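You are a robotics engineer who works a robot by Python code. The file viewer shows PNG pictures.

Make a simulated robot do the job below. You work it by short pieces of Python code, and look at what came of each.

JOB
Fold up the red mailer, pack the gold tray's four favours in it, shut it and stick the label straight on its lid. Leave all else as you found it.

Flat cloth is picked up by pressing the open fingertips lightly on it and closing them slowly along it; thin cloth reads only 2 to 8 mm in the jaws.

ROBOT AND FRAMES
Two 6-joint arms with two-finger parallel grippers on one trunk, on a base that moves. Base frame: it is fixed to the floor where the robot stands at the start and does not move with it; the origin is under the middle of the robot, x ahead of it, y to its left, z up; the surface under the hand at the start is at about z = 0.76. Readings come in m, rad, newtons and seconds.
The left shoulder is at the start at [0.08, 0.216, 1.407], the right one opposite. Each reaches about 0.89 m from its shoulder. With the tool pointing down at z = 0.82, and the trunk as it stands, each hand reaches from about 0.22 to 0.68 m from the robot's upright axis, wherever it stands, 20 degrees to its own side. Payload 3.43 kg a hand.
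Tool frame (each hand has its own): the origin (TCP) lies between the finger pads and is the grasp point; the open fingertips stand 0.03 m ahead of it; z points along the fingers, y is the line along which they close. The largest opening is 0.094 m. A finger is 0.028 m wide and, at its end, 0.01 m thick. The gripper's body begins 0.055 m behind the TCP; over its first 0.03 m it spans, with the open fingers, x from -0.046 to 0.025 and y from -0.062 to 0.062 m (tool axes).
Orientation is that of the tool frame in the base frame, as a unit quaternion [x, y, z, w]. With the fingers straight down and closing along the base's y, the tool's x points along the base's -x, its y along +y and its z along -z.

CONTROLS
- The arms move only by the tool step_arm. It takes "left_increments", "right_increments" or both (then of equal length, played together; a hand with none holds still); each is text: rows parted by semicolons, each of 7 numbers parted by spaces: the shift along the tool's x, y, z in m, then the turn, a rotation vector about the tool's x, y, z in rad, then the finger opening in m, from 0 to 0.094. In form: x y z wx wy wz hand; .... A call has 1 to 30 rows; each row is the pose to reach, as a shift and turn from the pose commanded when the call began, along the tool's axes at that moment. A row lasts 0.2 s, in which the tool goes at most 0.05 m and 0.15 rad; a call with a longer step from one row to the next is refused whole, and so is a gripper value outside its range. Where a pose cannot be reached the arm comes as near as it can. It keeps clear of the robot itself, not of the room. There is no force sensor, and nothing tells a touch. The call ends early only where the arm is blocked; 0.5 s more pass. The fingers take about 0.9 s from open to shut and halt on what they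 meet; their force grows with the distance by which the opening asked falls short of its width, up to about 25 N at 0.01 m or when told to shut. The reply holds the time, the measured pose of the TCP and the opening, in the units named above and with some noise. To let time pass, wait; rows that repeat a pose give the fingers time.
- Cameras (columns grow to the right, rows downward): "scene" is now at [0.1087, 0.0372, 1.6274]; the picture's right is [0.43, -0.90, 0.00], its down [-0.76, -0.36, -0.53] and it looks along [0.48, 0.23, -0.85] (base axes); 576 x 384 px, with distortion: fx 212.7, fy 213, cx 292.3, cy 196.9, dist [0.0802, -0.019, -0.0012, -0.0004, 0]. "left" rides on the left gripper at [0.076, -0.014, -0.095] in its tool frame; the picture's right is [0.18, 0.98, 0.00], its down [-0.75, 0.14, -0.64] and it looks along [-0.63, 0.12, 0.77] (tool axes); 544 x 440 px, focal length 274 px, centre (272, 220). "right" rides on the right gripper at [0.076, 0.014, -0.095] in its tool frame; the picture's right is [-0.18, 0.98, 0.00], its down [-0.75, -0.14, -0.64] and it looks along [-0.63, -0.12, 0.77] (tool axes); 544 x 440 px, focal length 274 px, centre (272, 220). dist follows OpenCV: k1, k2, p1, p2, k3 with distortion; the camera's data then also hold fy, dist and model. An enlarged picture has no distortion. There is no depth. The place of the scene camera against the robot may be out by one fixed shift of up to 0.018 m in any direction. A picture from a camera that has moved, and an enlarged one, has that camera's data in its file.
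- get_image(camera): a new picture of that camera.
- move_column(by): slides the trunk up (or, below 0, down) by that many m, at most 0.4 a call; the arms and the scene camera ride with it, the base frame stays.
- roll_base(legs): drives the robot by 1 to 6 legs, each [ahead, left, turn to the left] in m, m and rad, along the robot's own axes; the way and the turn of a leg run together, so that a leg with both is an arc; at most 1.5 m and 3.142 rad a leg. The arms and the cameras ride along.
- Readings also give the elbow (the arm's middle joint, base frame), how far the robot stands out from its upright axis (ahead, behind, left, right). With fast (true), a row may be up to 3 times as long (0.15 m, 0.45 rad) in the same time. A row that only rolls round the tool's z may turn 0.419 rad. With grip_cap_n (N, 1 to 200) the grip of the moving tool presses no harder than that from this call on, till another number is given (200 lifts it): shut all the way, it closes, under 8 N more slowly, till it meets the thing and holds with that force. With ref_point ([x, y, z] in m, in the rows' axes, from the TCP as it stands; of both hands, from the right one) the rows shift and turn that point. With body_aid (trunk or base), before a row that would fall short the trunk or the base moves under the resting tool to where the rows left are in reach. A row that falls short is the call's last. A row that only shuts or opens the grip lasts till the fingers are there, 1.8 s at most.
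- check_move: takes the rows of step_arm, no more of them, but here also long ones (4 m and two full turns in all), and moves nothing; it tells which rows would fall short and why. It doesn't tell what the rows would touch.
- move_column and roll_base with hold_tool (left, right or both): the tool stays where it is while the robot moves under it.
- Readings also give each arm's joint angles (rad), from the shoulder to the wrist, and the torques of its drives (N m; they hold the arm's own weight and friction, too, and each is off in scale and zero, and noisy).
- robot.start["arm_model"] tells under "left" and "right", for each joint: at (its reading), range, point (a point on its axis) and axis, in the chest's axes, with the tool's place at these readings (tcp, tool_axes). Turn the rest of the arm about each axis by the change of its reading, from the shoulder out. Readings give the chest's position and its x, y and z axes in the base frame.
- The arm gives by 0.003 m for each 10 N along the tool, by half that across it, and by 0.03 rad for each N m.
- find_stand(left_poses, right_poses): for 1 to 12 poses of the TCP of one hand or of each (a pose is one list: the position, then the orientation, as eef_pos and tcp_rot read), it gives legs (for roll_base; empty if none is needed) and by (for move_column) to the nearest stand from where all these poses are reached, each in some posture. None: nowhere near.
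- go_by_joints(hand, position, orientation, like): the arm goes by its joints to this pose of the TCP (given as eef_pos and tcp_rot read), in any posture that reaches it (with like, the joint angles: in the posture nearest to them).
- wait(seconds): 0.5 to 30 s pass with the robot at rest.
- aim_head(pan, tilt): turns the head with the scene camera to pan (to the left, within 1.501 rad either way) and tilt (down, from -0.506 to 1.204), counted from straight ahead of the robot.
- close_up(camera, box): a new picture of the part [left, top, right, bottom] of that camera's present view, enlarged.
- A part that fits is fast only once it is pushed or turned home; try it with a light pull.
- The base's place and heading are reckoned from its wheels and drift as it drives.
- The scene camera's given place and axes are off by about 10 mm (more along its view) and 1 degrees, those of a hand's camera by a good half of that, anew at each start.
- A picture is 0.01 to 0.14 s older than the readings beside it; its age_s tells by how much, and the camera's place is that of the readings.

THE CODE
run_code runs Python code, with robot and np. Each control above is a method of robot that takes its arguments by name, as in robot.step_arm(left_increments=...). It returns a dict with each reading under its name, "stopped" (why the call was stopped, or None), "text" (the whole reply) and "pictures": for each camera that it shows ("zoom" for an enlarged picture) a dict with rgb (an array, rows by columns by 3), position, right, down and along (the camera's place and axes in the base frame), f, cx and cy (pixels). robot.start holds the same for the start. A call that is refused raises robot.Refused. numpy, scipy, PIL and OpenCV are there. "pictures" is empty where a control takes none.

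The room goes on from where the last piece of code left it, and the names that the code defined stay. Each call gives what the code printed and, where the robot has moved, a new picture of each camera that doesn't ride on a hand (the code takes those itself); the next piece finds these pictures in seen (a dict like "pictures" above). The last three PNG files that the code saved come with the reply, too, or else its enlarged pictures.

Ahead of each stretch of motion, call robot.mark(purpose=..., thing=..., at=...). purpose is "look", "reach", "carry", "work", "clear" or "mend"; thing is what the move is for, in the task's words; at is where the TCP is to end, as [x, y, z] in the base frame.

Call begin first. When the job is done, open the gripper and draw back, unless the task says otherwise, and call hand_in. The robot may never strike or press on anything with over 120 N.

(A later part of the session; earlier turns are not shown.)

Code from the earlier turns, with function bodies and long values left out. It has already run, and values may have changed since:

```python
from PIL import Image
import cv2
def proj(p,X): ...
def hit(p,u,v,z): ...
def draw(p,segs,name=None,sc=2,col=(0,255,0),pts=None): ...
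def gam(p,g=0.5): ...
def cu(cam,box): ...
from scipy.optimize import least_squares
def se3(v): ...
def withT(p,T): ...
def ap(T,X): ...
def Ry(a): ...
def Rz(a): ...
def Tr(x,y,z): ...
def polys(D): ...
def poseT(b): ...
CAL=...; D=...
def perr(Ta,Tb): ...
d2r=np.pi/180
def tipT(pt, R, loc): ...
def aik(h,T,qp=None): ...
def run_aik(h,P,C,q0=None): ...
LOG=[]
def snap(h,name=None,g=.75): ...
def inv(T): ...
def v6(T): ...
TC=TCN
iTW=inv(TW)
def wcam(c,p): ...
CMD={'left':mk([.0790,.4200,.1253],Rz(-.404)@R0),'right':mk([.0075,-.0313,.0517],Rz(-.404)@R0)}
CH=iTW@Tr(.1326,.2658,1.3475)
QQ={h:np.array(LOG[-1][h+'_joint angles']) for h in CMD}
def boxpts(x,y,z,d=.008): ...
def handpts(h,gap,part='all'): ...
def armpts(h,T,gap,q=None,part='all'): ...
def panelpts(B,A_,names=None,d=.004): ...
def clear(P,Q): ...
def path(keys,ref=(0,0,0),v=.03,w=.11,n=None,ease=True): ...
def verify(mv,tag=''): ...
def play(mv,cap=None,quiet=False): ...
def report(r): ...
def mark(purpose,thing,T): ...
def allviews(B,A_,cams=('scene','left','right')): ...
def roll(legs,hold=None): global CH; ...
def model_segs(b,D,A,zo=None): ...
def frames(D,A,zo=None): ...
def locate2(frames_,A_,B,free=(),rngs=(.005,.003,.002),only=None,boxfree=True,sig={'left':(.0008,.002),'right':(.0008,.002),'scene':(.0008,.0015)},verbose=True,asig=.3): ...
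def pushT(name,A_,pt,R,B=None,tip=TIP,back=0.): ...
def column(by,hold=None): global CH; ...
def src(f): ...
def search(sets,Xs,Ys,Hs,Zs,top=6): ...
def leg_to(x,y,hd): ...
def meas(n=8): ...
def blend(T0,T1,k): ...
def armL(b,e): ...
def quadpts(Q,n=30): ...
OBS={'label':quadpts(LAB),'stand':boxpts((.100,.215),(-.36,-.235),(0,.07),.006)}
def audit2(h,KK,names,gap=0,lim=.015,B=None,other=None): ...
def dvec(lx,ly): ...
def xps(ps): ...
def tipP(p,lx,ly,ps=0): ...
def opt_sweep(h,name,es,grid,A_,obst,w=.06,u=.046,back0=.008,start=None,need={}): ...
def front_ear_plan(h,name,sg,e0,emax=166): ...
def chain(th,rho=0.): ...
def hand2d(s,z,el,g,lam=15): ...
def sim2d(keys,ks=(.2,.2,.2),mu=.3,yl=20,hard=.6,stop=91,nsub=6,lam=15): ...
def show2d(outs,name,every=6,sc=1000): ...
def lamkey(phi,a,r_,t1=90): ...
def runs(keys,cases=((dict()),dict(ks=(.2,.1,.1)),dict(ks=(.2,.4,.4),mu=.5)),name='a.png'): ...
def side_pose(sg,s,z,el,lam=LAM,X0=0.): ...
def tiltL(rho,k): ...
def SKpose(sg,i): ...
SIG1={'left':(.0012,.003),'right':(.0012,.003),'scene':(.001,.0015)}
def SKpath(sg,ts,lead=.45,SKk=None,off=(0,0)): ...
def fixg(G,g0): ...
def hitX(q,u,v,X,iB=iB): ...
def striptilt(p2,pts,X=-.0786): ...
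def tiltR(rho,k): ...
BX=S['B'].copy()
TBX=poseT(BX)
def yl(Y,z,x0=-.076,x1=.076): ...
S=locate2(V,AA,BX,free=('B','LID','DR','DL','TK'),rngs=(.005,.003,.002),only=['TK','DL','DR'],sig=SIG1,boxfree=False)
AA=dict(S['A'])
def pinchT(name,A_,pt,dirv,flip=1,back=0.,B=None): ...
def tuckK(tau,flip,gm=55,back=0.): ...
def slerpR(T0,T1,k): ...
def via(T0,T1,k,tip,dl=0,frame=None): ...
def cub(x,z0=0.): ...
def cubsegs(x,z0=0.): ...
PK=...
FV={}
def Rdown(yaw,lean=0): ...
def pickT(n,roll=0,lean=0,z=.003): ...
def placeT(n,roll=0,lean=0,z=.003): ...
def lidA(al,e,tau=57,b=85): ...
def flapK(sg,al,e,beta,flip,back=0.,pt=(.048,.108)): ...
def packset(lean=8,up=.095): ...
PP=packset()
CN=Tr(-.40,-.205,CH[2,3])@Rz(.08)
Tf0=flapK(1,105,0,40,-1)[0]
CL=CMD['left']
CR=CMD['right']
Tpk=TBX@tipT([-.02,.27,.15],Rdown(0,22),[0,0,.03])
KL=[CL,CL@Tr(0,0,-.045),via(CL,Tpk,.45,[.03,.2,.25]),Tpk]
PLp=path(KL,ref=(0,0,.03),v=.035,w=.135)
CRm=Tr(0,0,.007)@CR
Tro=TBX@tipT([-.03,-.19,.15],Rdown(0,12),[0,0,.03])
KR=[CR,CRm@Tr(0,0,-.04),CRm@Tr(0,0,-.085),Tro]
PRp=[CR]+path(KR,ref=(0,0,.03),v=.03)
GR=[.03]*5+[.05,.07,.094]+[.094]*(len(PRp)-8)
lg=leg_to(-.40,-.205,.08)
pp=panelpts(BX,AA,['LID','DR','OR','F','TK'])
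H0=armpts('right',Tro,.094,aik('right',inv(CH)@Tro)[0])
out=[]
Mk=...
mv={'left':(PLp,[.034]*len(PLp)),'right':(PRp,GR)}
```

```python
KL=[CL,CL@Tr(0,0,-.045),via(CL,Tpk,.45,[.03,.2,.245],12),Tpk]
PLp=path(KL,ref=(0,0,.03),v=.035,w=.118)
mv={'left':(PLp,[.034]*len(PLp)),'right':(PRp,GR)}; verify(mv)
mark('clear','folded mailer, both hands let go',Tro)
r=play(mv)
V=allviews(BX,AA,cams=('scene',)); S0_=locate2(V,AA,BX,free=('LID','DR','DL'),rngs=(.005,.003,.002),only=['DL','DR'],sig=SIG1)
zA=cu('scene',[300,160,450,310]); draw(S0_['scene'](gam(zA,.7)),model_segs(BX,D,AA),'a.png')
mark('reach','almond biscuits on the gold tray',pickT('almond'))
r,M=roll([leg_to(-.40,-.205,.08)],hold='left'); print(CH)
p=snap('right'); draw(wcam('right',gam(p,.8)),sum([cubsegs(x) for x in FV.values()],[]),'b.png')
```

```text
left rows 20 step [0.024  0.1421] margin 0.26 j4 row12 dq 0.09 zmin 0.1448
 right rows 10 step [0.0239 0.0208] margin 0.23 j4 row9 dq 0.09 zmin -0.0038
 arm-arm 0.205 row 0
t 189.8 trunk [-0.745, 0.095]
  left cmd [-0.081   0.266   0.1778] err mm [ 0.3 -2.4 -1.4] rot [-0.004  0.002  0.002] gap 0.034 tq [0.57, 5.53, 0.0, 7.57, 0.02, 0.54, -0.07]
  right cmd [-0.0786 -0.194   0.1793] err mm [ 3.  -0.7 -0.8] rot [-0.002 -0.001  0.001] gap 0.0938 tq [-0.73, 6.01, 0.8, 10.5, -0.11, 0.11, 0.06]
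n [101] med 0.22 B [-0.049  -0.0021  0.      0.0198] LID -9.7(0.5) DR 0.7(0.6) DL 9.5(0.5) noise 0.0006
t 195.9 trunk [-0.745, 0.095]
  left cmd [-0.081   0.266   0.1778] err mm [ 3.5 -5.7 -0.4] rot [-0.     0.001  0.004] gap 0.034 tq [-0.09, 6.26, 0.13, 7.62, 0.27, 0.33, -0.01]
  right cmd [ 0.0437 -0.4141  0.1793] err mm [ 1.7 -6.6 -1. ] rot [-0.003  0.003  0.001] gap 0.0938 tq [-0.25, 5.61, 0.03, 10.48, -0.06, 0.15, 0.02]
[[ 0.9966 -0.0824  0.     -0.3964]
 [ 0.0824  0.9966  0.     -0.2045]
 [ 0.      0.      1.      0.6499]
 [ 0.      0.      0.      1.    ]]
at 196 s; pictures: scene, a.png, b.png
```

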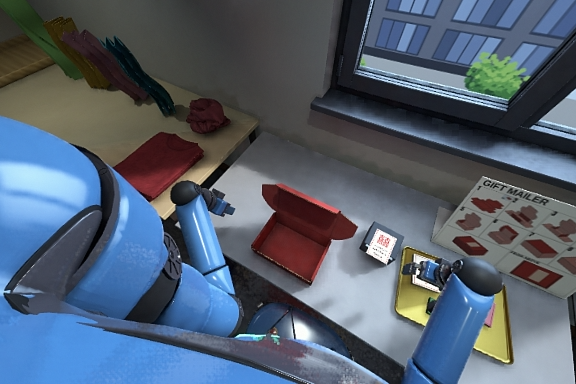

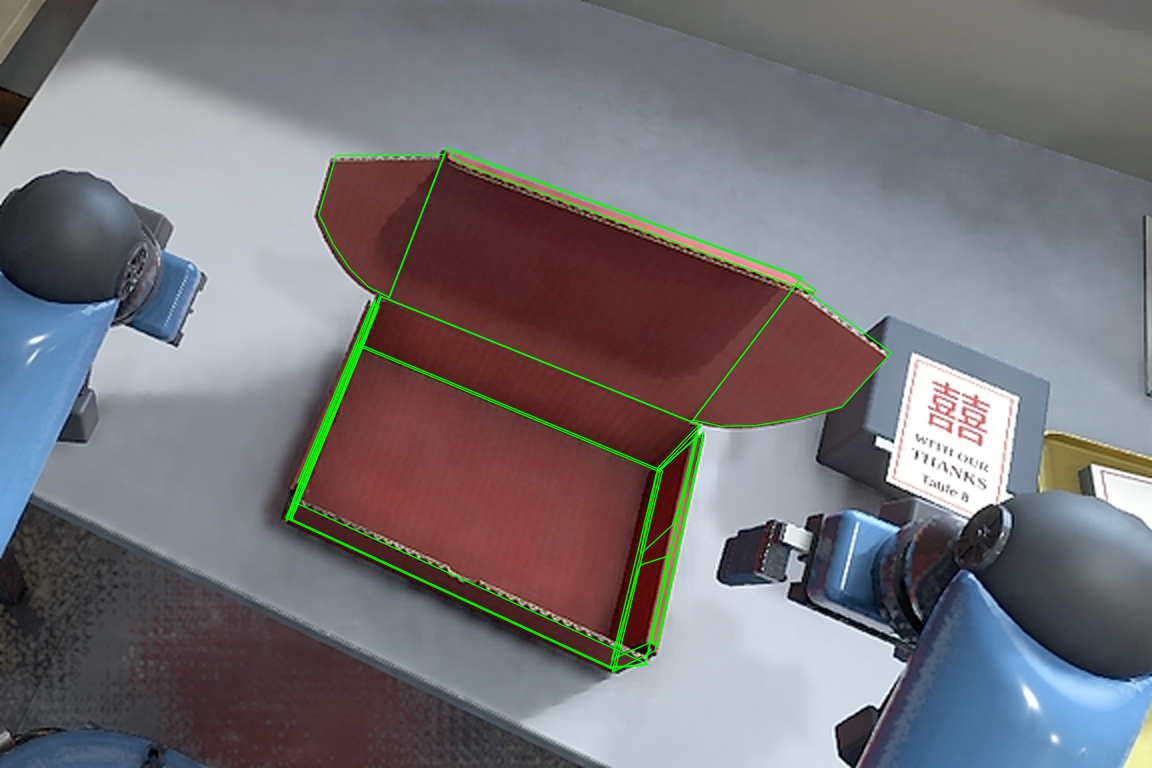

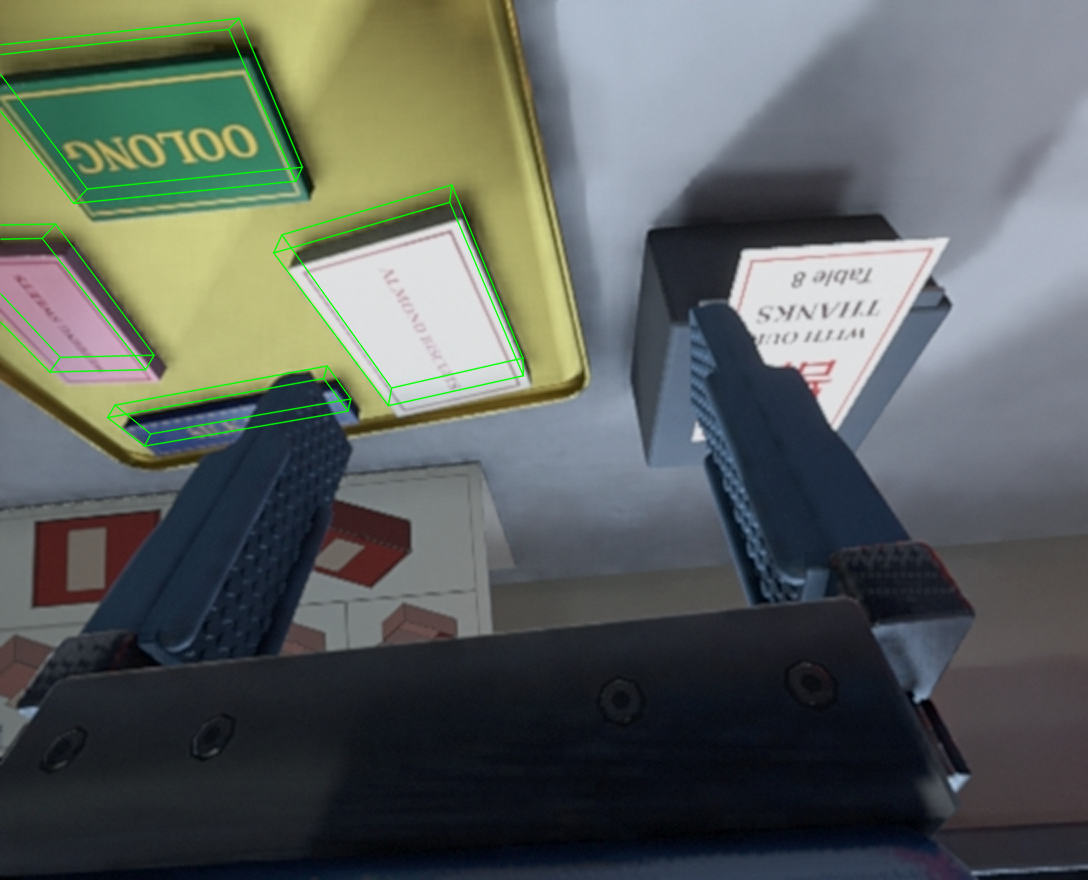

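```python
def resync(n=10):
    global CH
    MS=meas(n); d=MS['right'][:3,3]-CMD['right'][:3,3]
    for h in CMD: print(h,perr(CMD[h],MS[h])); CMD[h]=MS[h].copy()
    r_=LOG[-1]; CH=Tr(*(ap(iTW,r_['chest position'])-CH[:3,3])*[1,1,0])@CH
resync()
ZA=cu('right',[130,85,290,215]); ZO_=cu('right',[0,10,200,240]); ZLb=cu('right',[305,95,485,240])
for n,z_ in zip('abc',(ZA,ZO_,ZLb)): draw(wcam('right',z_),[],n+'.png')
```

```text
left [ 0.0049 -0.0043 -0.0013  0.0012  0.0023  0.0059]
right [ 0.0013 -0.0051 -0.0001  0.0005  0.0025  0.0017]
at 196 s; pictures: a.png, b.png, c.png
```

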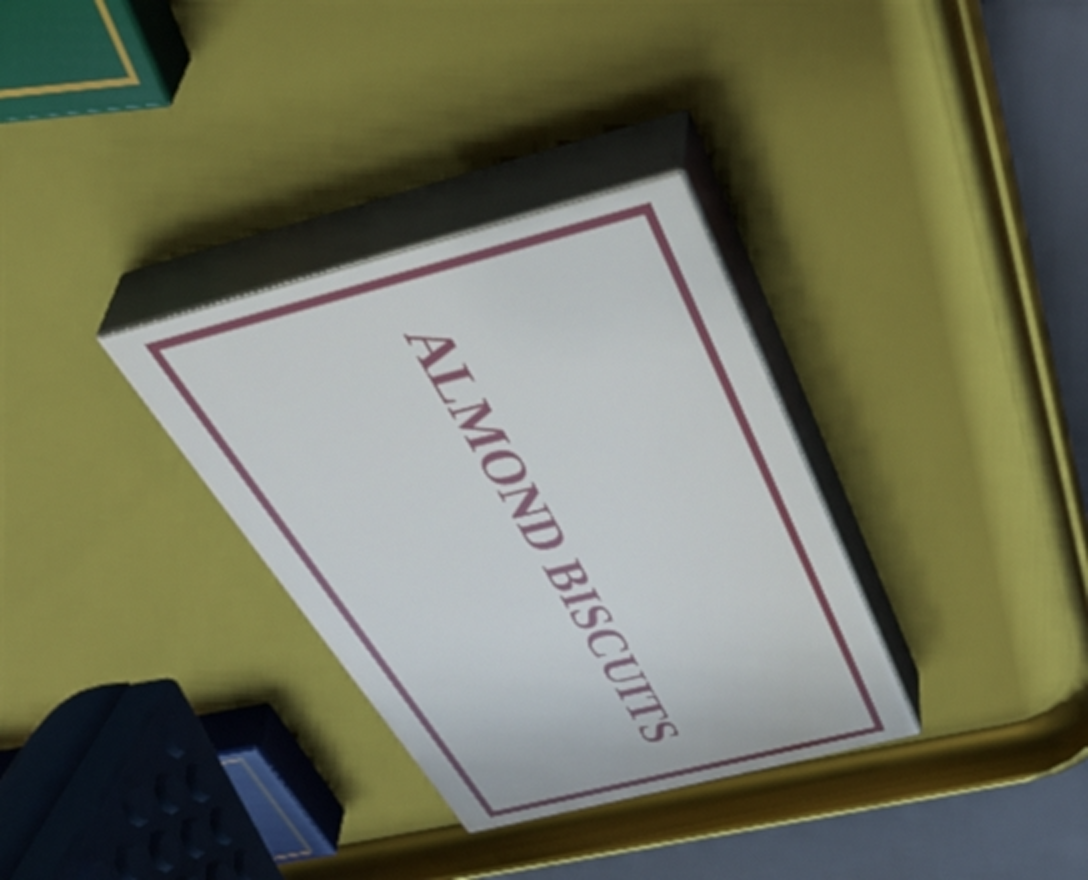

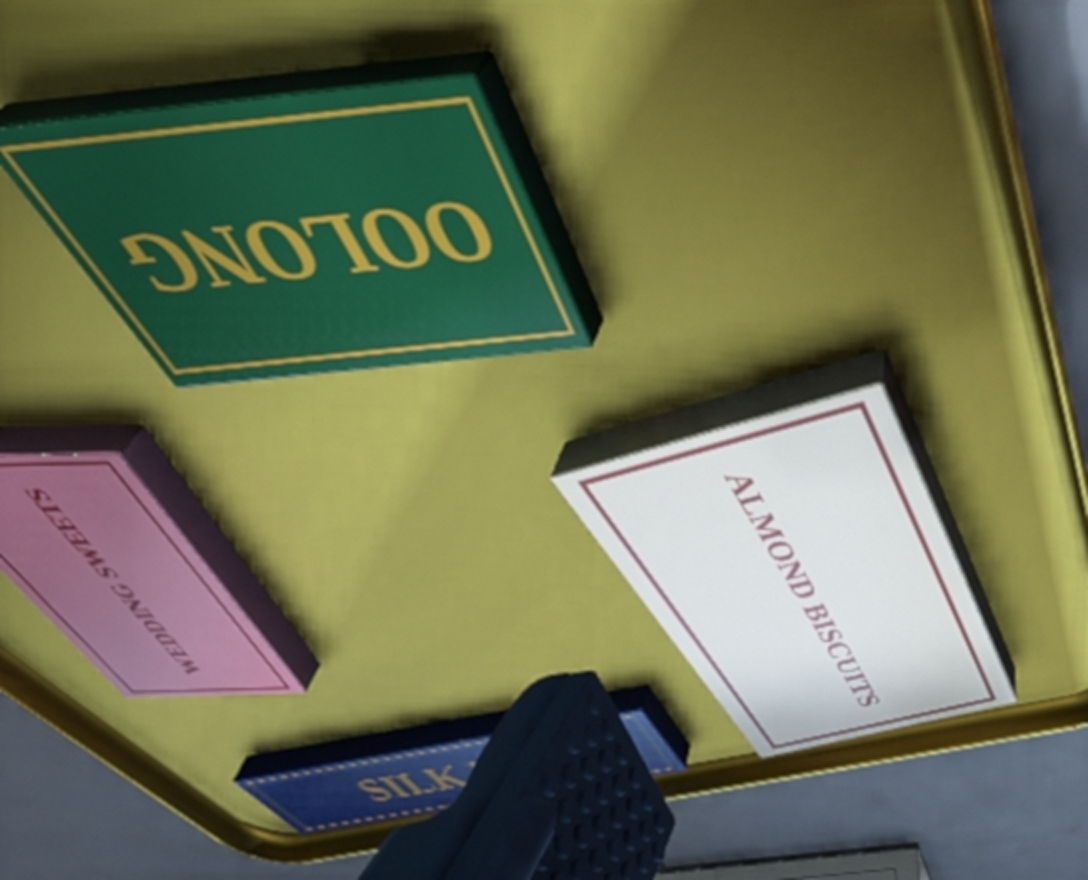

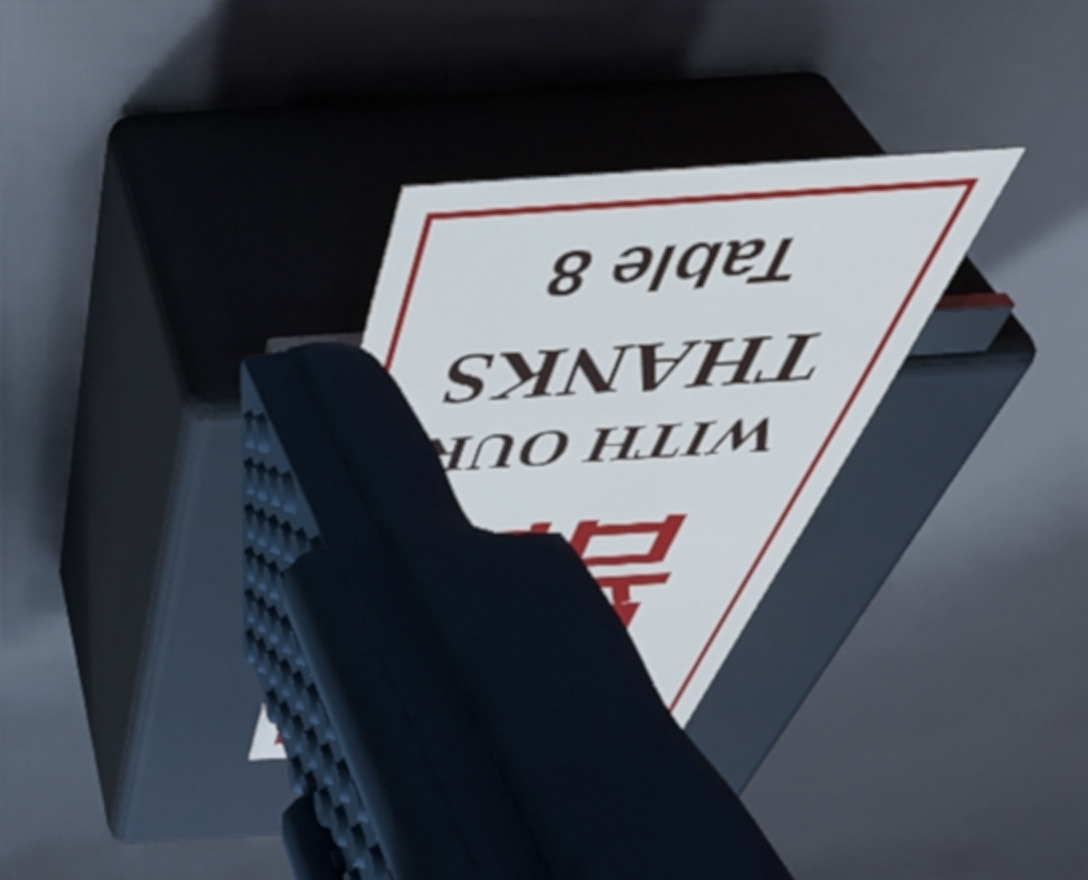

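```python
def hcam(h,p,T=None): return withT(p,(CMD[h] if T is None else T)@TC[h]@se3(CAL[h]))
PR2={'almond':(ZA,{3:(685,169),2:(98,336),1:(470,833),0:(920,733)},{3:(690,112),2:(124,274),0:(918,668)}),
 'oolong':(ZO_,{3:(477,71),0:(591,346),1:(177,386)},{3:(491,53),0:(603,318)}),
 'sweets':(ZO_,{3:(124,453),0:(306,691),1:(128,697)},{3:(142,426),0:(319,664)}),
 'fan':(ZO_,{2:(235,780),3:(643,708),0:(685,768),1:(297,835)},{2:(245,758),3:(648,687),0:(690,745)})}
names=list(FV); QS={n:S['scene'](PK[n][0]) for n in names}
def resF(x,z0f=None):
    z0=x[27] if z0f is None else z0f; Mo=Tr(x[24],x[25],0)@Tr(.1,-.55,0)@Rz(x[26])@Tr(-.1,.55,0); o=[]
    for i,n in enumerate(names):
        t,b=cub(x[6*i:6*i+6],z0); z_,tp,bt=PR2[n]; q=hcam('right',z_)
        o+=[(proj(q,t[list(tp)])*2-list(tp.values())).ravel()/3,(proj(q,b[list(bt)])*2-list(bt.values())).ravel()/4]
        z_,tp,bt=PK[n]; q=QS[n]; o+=[(proj(q,ap(Mo,t))*2-tp).ravel()/3,(proj(q,ap(Mo,b[list(bt)]))*2-list(bt.values())).ravel()/4]
    return np.concatenate(o+[[(x[27]+.0005)/.004]])
s=least_squares(resF,np.r_[np.ravel([FV[n] for n in names]),0,0,0,0],x_scale='jac'); print(s.x[24:],np.abs(s.fun).max())
for i,n in enumerate(names): FV[n]=s.x[6*i:6*i+6]; print(n,FV[n])
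Z0=s.x[27]
q=hcam('right',ZLb)
for zz in(.066,.069,.072):
    L3=np.array([hit(q,u/2,v/2,zz) for u,v in[(1025,148),(402,186),(248,760)]]); print(zz,L3.round(4).tolist(),np.linalg.norm(L3[0]-L3[1]).round(4),np.linalg.norm(L3[2]-L3[1]).round(4))
zS=cu('scene',[235,170,425,297]); draw(wcam('scene',gam(zS,.7)),model_segs(BX,D,AA),'a.png')
pL=snap('left'); draw(hcam('left',gam(pL,.7)),model_segs(BX,D,AA),'b.png')
```

```text
[-0.0094 -0.0021 -0.0036  0.0025] 1.058137500551273
almond [ 0.1425 -0.4761  0.1815  0.1136  0.089   0.0155]
fan [ 0.2071 -0.615   0.1154  0.0306  0.1492  0.0107]
sweets [ 0.1182 -0.6629 -0.0886  0.0838  0.0542  0.0116]
oolong [ 0.037  -0.5565 -0.005   0.054   0.0989  0.0119]
0.066 [[0.0788, -0.2506, 0.066], [0.0755, -0.3298, 0.066], [0.1951, -0.3339, 0.066]] 0.0793 0.1197
0.069 [[0.0766, -0.2531, 0.069], [0.0734, -0.331, 0.069], [0.1911, -0.3351, 0.069]] 0.078 0.1177
0.072 [[0.0745, -0.2556, 0.072], [0.0713, -0.3323, 0.072], [0.187, -0.3362, 0.072]] 0.0767 0.1158
at 196 s; pictures: a.png, b.png
```

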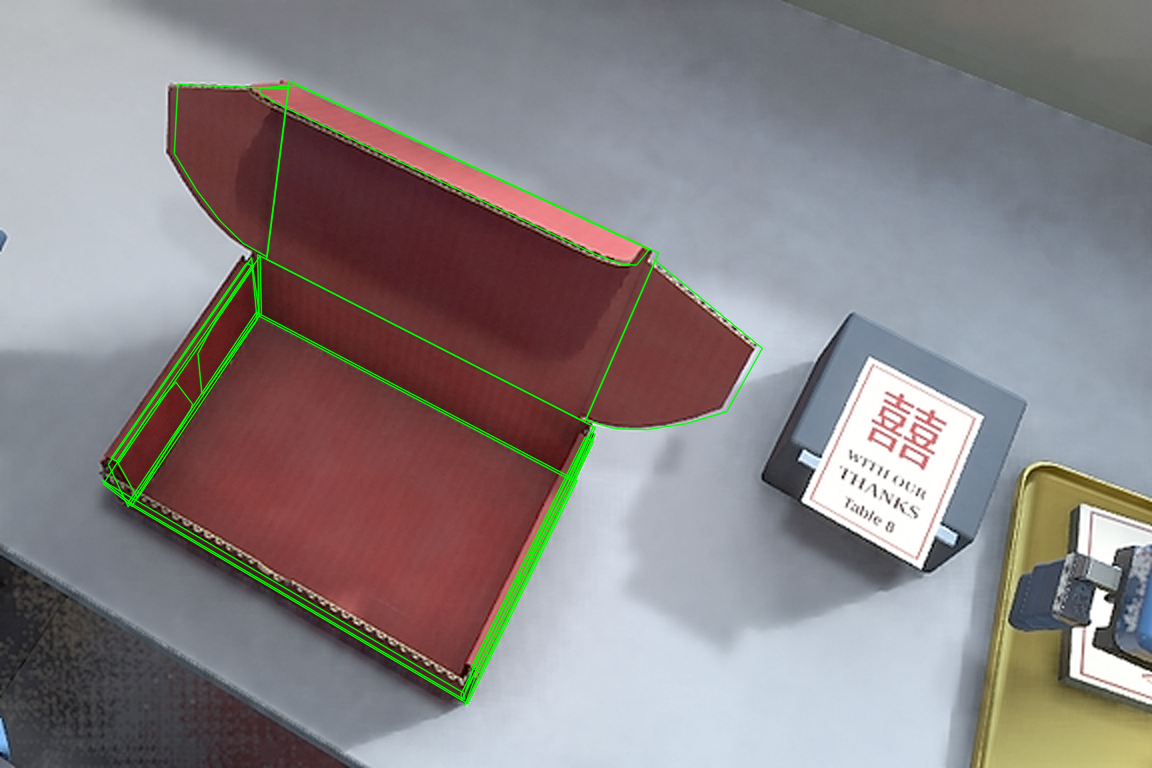

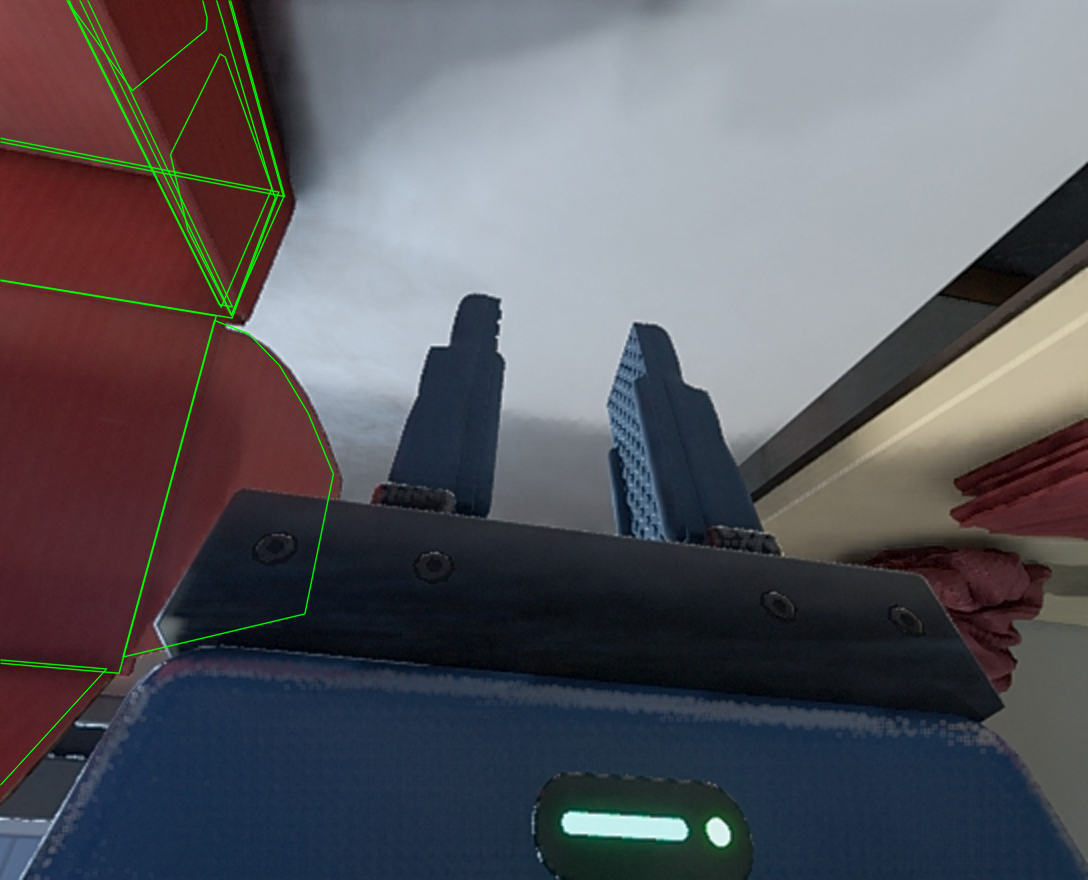

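```python
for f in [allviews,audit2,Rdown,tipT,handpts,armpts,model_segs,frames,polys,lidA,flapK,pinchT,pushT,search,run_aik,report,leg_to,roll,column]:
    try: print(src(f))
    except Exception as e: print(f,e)
ps=robot.get_image(camera='scene')['pictures']['scene']; pr=snap('right'); pl=snap('left')
Image.fromarray(cv2.resize(ps['rgb'],None,fx=2,fy=2,interpolation=cv2.INTER_CUBIC)).save('a.png')
q=hcam('right',pr); segs=sum([cubsegs(FV[n],Z0) for n in FV],[]); draw(q,segs,'b.png')
q=hcam('left',pl); draw(q,model_segs(BX,D,AA),'c.png')
```

```text
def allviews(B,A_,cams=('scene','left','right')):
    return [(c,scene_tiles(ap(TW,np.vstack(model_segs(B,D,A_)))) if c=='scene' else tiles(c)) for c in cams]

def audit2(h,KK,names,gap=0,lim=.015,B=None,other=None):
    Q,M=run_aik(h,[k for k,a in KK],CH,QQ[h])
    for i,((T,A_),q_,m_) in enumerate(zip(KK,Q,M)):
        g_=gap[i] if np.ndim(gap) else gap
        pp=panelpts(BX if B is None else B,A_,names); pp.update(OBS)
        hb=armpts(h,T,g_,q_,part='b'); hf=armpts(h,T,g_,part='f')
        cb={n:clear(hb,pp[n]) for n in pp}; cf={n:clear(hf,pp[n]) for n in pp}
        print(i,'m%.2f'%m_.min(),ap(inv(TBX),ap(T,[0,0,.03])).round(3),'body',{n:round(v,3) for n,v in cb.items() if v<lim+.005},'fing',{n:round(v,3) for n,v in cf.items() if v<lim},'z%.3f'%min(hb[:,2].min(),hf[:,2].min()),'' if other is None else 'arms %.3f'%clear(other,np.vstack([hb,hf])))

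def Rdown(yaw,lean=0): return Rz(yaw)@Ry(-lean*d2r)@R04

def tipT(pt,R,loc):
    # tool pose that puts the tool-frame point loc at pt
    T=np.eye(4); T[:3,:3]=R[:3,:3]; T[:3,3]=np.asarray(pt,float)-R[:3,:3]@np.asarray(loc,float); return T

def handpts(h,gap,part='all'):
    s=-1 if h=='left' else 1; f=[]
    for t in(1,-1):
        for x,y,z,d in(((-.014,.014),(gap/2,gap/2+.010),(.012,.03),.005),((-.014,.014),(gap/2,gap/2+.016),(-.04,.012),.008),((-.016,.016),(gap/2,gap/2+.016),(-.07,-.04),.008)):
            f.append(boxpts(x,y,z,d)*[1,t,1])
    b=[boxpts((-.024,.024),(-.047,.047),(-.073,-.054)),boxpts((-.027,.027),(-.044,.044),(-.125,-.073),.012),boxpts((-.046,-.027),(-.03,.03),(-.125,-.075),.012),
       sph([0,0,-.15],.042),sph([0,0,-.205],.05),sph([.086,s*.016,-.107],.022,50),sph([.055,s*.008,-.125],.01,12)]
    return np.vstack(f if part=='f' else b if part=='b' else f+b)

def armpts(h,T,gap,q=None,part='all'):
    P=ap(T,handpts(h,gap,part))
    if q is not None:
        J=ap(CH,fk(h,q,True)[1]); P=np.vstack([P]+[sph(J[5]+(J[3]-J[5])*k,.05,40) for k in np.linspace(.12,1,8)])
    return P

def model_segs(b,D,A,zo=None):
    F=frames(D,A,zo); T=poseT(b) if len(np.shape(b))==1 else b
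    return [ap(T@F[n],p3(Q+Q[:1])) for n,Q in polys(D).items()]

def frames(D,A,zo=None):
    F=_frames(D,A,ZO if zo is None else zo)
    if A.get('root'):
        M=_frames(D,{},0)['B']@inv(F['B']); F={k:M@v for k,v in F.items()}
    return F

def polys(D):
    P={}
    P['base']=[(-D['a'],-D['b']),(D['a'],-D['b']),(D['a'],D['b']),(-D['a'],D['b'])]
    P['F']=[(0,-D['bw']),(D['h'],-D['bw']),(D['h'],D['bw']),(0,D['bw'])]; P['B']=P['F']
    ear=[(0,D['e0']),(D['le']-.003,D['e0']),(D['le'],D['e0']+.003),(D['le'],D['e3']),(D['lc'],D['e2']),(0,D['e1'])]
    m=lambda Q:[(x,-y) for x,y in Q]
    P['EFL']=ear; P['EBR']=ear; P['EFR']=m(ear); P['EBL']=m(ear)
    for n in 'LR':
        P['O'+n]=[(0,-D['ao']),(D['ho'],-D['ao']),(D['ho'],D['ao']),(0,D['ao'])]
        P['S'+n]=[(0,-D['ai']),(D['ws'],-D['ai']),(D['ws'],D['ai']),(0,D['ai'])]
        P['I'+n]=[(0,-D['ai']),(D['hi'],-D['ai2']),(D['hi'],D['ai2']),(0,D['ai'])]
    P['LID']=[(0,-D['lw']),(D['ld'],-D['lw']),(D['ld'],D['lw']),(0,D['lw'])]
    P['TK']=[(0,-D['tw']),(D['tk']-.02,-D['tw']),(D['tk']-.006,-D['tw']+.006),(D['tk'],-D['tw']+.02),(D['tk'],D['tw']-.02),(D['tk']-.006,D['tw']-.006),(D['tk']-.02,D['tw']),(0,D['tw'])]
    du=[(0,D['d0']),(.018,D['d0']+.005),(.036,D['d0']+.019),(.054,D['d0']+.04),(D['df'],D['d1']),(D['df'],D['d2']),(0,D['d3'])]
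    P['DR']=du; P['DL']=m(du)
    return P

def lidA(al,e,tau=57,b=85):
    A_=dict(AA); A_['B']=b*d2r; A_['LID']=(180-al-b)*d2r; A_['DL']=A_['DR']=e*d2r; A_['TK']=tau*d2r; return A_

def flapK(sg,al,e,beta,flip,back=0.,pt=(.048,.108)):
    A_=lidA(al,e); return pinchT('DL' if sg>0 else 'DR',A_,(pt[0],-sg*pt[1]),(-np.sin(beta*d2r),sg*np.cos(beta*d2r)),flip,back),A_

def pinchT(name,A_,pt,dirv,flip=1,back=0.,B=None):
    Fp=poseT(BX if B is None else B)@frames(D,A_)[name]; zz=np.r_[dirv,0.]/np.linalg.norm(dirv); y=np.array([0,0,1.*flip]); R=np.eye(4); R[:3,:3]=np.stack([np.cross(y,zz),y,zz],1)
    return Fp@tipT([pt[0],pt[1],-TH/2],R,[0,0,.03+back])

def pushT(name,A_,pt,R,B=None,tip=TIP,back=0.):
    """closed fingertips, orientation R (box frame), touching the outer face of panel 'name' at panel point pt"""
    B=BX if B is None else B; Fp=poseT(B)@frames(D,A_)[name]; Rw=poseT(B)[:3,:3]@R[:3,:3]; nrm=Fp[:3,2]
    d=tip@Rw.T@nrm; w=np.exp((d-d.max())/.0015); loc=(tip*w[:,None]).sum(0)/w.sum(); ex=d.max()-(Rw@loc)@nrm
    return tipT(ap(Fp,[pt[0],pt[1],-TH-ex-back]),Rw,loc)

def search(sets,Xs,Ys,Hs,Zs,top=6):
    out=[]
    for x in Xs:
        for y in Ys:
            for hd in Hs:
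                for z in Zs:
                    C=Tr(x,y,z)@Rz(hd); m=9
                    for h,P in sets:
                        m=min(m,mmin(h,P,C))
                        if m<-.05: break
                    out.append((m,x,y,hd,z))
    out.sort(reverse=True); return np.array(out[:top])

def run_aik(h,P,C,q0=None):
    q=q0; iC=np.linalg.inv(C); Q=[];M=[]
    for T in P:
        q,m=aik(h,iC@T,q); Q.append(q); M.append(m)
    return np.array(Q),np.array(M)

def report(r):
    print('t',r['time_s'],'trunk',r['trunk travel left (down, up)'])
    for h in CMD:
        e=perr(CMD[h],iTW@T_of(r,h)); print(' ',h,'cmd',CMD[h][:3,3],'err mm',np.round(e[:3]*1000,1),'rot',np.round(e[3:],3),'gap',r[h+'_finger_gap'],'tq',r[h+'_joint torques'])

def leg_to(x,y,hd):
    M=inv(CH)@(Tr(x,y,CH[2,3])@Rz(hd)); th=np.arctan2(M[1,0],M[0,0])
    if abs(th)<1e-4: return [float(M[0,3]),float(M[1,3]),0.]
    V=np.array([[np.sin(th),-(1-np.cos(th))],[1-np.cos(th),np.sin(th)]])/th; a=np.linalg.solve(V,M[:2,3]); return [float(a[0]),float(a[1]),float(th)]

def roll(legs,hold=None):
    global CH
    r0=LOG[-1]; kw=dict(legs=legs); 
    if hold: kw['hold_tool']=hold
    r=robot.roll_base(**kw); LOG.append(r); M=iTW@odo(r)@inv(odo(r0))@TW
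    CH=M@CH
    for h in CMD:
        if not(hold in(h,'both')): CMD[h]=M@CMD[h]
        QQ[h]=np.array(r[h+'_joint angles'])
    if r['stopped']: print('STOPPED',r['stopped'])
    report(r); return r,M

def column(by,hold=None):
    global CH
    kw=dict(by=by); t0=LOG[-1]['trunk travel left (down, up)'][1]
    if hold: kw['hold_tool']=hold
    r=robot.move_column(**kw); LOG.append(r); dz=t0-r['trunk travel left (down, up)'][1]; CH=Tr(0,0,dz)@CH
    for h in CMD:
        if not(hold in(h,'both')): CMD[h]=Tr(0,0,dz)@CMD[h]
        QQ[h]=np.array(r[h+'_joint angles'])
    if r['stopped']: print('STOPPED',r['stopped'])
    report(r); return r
at 196 s; pictures: a.png, b.png, c.png
```

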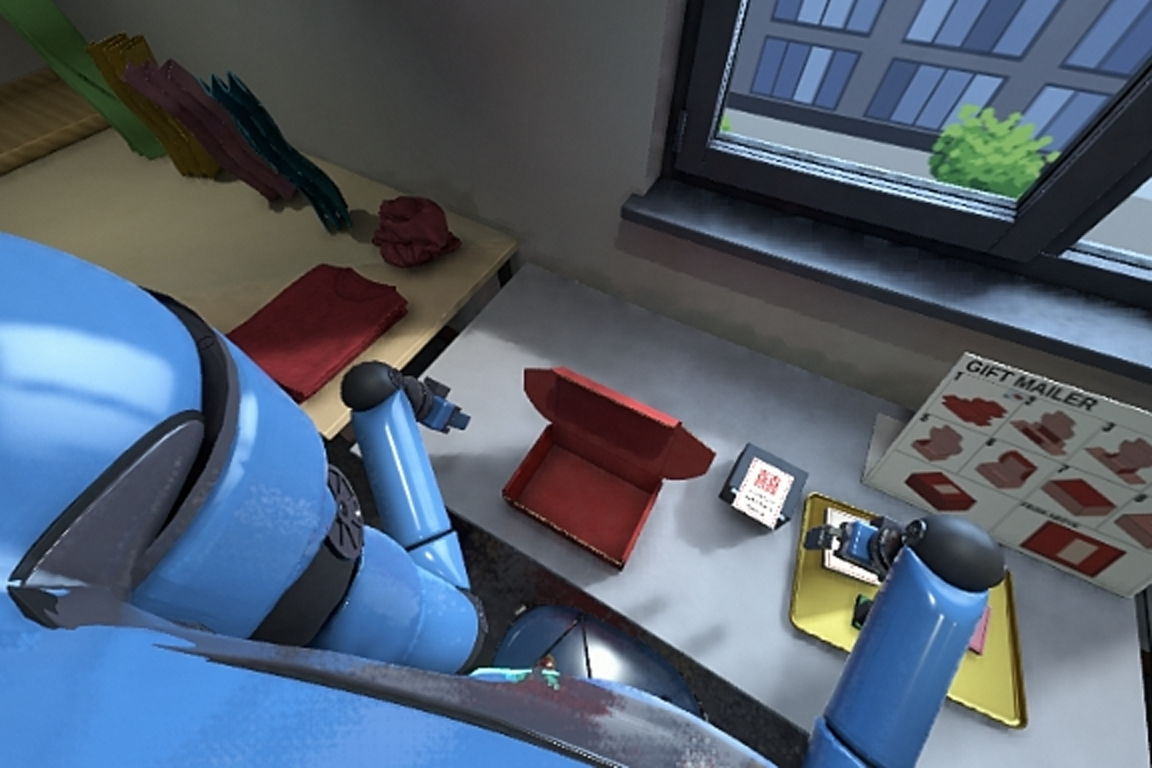

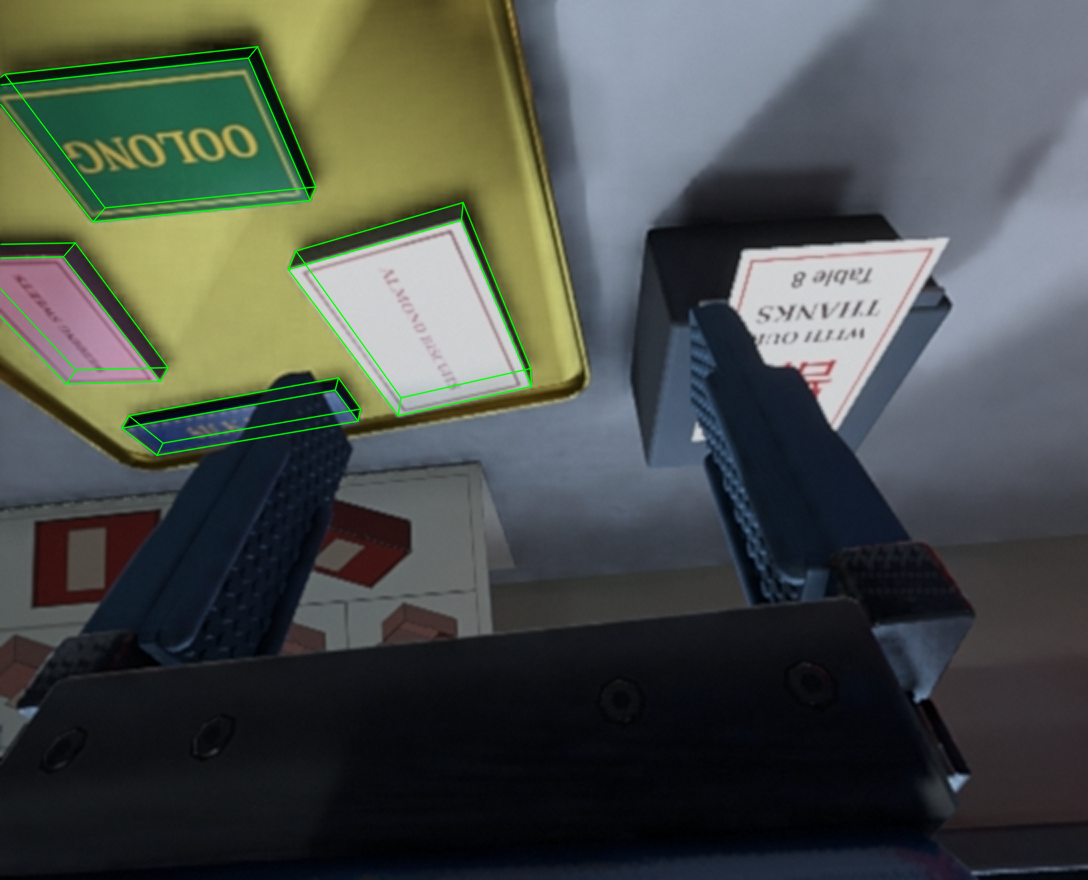

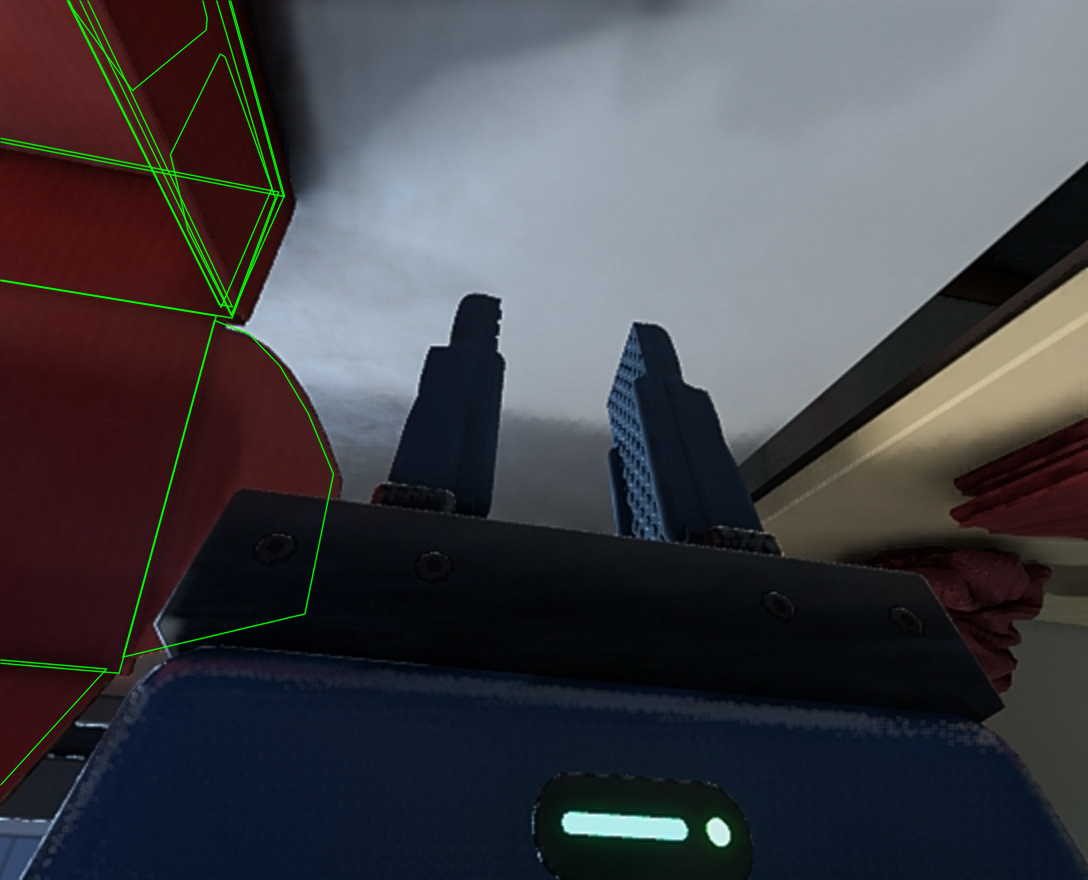

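```python
print(SIG1)
V=allviews(BX,AA,('scene','left'))
B0=BX+np.array([.003,.005,0,0])
L=locate2(V,AA,B0,free=('LID','TK','DL','DR','F','B'),rngs=(.005,.003,.002),sig=SIG1)
L2=locate2(V[:1],AA,B0,free=('LID','TK','DL','DR','F'),rngs=(.005,.003,.002),sig=SIG1)
L3=locate2(V[1:],AA,B0,free=('LID','DL'),rngs=(.005,.003,.002),sig=SIG1)
p=cu('scene',[235,170,425,297]); draw(L['scene'](p),model_segs(L['B'],D,L['A']),'a.png')
draw(L['left'](pl),model_segs(L['B'],D,L['A']),'b.png')
print(perr(CMD['left'],L['left_tool']))
```

```text
{'left': (0.0012, 0.003), 'right': (0.0012, 0.003), 'scene': (0.001, 0.0015)}
n [245, 40] med 0.33 B [-0.046   0.001   0.      0.0122] LID -7.9(1.5) TK 58.7(0.6) DL 13.3(0.4) DR 0.4(0.3) F 81.0(17.2) B 83.4(0.9) noise 0.0009
n [243] med 0.4 B [-0.0465  0.0001  0.      0.0127] LID -9.6(0.2) TK 58.6(0.3) DL 12.9(0.4) DR -0.1(0.3) F 81.0(17.2) noise 0.0001
n [45] med 0.18 B [-0.0399 -0.0004  0.      0.0181] LID -9.1(0.6) DL 10.1(0.9) noise 0.0005
[-0.0005 -0.001   0.0007  0.0008 -0.0014 -0.0014]
at 196 s; pictures: a.png, b.png
```

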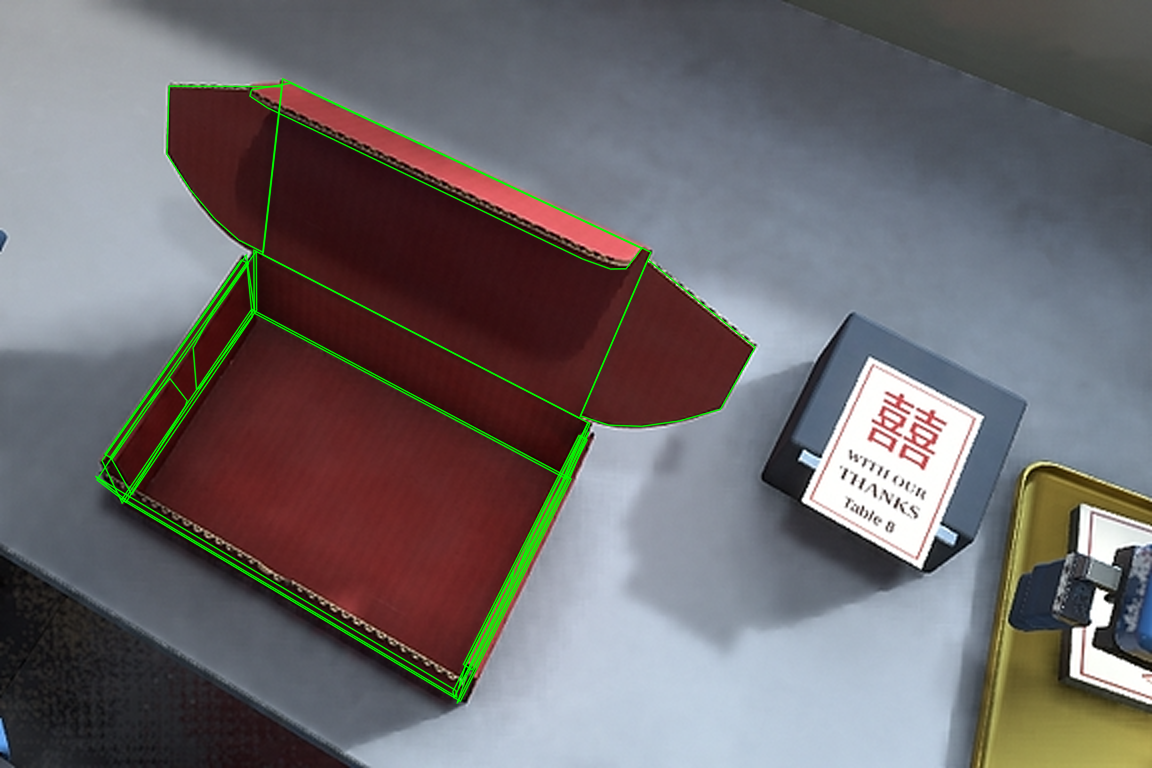

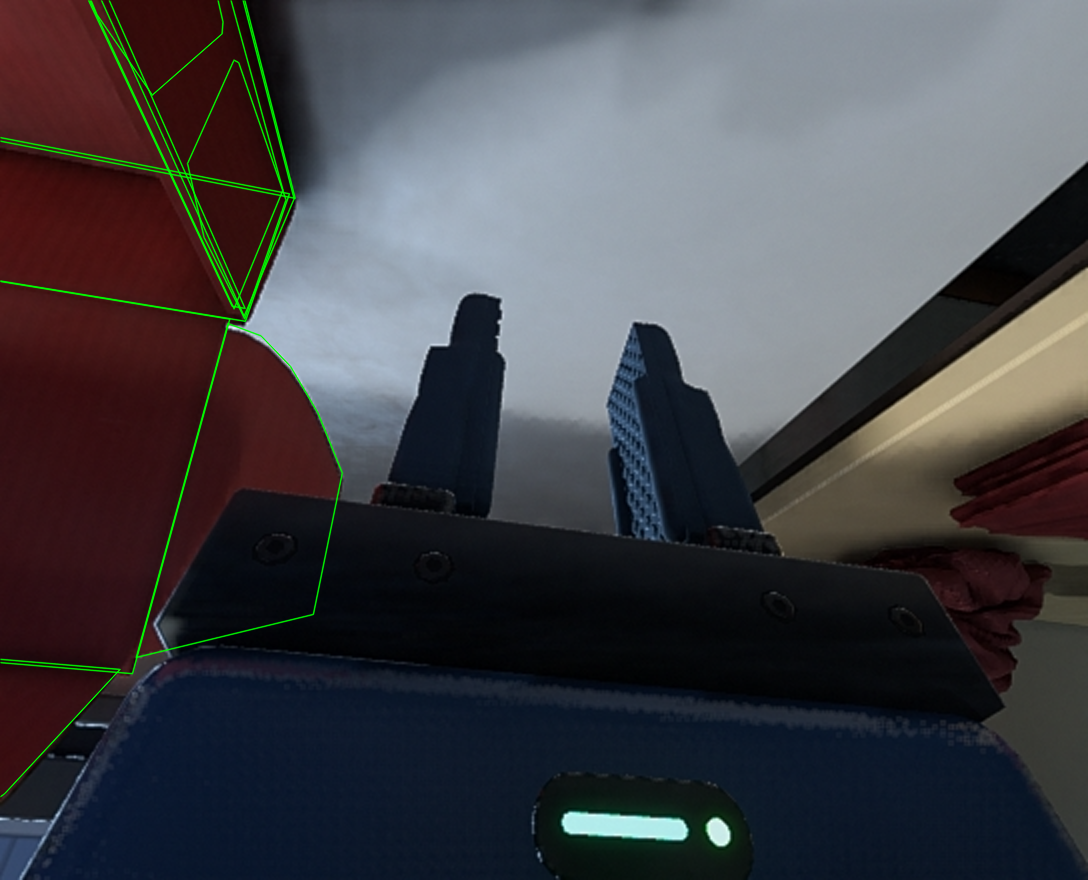

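```python
BX=np.array([-.044,.0005,0,.014]); TBX=poseT(BX); AA.update(DL=12*d2r,DR=0.,TK=58*d2r,F=86*d2r)
OBS={k:v+np.array([.008,.004,0]) for k,v in OBS.items()}; print({k:(v.min(0).round(3),v.max(0).round(3)) for k,v in OBS.items()})
NAMES=['F','B','LID','TK','DL','DR','OL','OR','IL','IR']
def up(T,dz,dx=0,dy=0): return Tr(dx,dy,dz)@T
Tp=pickT('almond',0,8,Z0+.0045); Tq=placeT('almond',0,8,.0045)
KK=[CMD['right'],up(Tp,.04),Tp,up(Tp,.03),blend(up(Tp,.11,-.02),up(Tq,.12,-.01),.15),blend(up(Tp,.125,-.02),up(Tq,.125,-.01),.5),up(Tq,.115,-.005,-.03),up(Tq,.06),Tq]
audit2('right',[(k,AA) for k in KK],NAMES,.094,lim=.03)
print(ap(inv(CMD['right']),[0,0,0]),CMD['right'])
```

```text
{'label': (array([ 0.074, -0.337,  0.069]), array([ 0.192, -0.256,  0.069])), 'stand': (array([ 0.108, -0.356,  0.   ]), array([ 0.223, -0.231,  0.07 ])), 'tray': (array([-0.05 , -0.746, -0.002]), array([ 0.268, -0.396,  0.035])), 'wood': (array([-0.217,  0.514,  0.03 ]), array([0.108, 0.604, 0.068]))}
0 m0.23 [ 0.089 -0.42   0.15 ] body {} fing {} z0.147 
1 m0.51 [ 0.18  -0.479  0.047] body {} fing {'tray': 0.01} z0.045 
2 m0.64 [ 0.18  -0.479  0.007] body {} fing {'tray': 0.001} z0.005 
3 m0.54 [ 0.18  -0.479  0.037] body {} fing {'tray': 0.001} z0.035 
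4 m0.26 [ 0.135 -0.4    0.118] body {} fing {} z0.116 
5 m0.21 [ 0.076 -0.214  0.131] body {} fing {'DR': 0.017} z0.129 
6 m0.31 [-0.002  0.02   0.12 ] body {} fing {} z0.118 
7 m0.53 [0.003 0.05  0.064] body {} fing {'OL': 0.015, 'IL': 0.009} z0.063 
8 m0.71 [0.003 0.05  0.004] body {'F': 0.029, 'OL': 0.031, 'IL': 0.025} fing {'OL': 0.015, 'IL': 0.009} z0.003 
[0.0432 0.4215 0.1744] [[-0.9745 -0.0916  0.2046  0.045 ]
 [-0.0895  0.9958  0.0195 -0.4193]
 [-0.2055  0.0007 -0.9786  0.1793]
 [ 0.      0.      0.      1.    ]]
at 196 s; pictures: none, as the robot has not moved
```

```python
def audit3(h,P,G,held=None,A_=None,names=None,skip=('tray',),extra=None):
    A_=AA if A_ is None else A_; Q,M=run_aik(h,P,CH,QQ[h]); pp=panelpts(BX,A_,names or NAMES); pp.update({k:v for k,v in OBS.items() if k not in skip}); pp.update(extra or {})
    best={}
    for i,(T,g_,q_) in enumerate(zip(P,G,Q)):
        S={'body':armpts(h,T,g_,q_,part='b'),'fing':armpts(h,T,g_,part='f')}
        if held is not None: S['held']=ap(T,held)
        for k,s in S.items():
            for n in pp:
                d=clear(s,pp[n])
                if d<best.get((k,n),(9,))[0]: best[(k,n)]=(round(float(d),3),i)
    print({k:v for k,v in best.items() if v[0]<.03})
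def favpts(n,T):
    cx,cy,yw,a,b,h=FV[n]; return ap(inv(T)@Tr(cx,cy,Z0)@Rz(yw),boxpts((-a/2,a/2),(-b/2,b/2),(0,h),.008))
def bx(x,y,z,R): return TBX@tipT([x,y,z],R,[0,0,.03])
P=path([CMD['right'],up(Tp,.075,-.025,.015),up(Tp,.035)],ref=(0,0,.03),v=.035); G=[.094]*len(P)
verify({'right':(P,G)}); audit3('right',P,G)
mark('reach','almond biscuits favour',Tp)
r=play({'right':(P,G)})
pr=snap('right'); q=hcam('right',pr); draw(q,sum([cubsegs(FV[n],Z0) for n in FV],[]),'a.png')
```

```text
right rows 7 step [0.0251 0.0331] margin 0.24 j4 row0 dq 0.11 zmin 0.0401
 arm-arm 0.332 row 0
{}
t 197.8 trunk [-0.745, 0.095]
  left cmd [-0.0761  0.2618  0.1765] err mm [-1.5 -1.6  0.9] rot [-0.001 -0.001 -0.002] gap 0.034 tq [-0.3, 6.24, 0.01, 7.65, 0.31, 0.32, -0.07]
  right cmd [ 0.1384 -0.4769  0.0717] err mm [-0.3  0.4  0.3] rot [-0.    -0.004 -0.004] gap 0.0938 tq [-0.32, 10.21, 0.39, 10.97, 0.0, 0.05, 0.01]
at 198 s; pictures: scene, a.png
```

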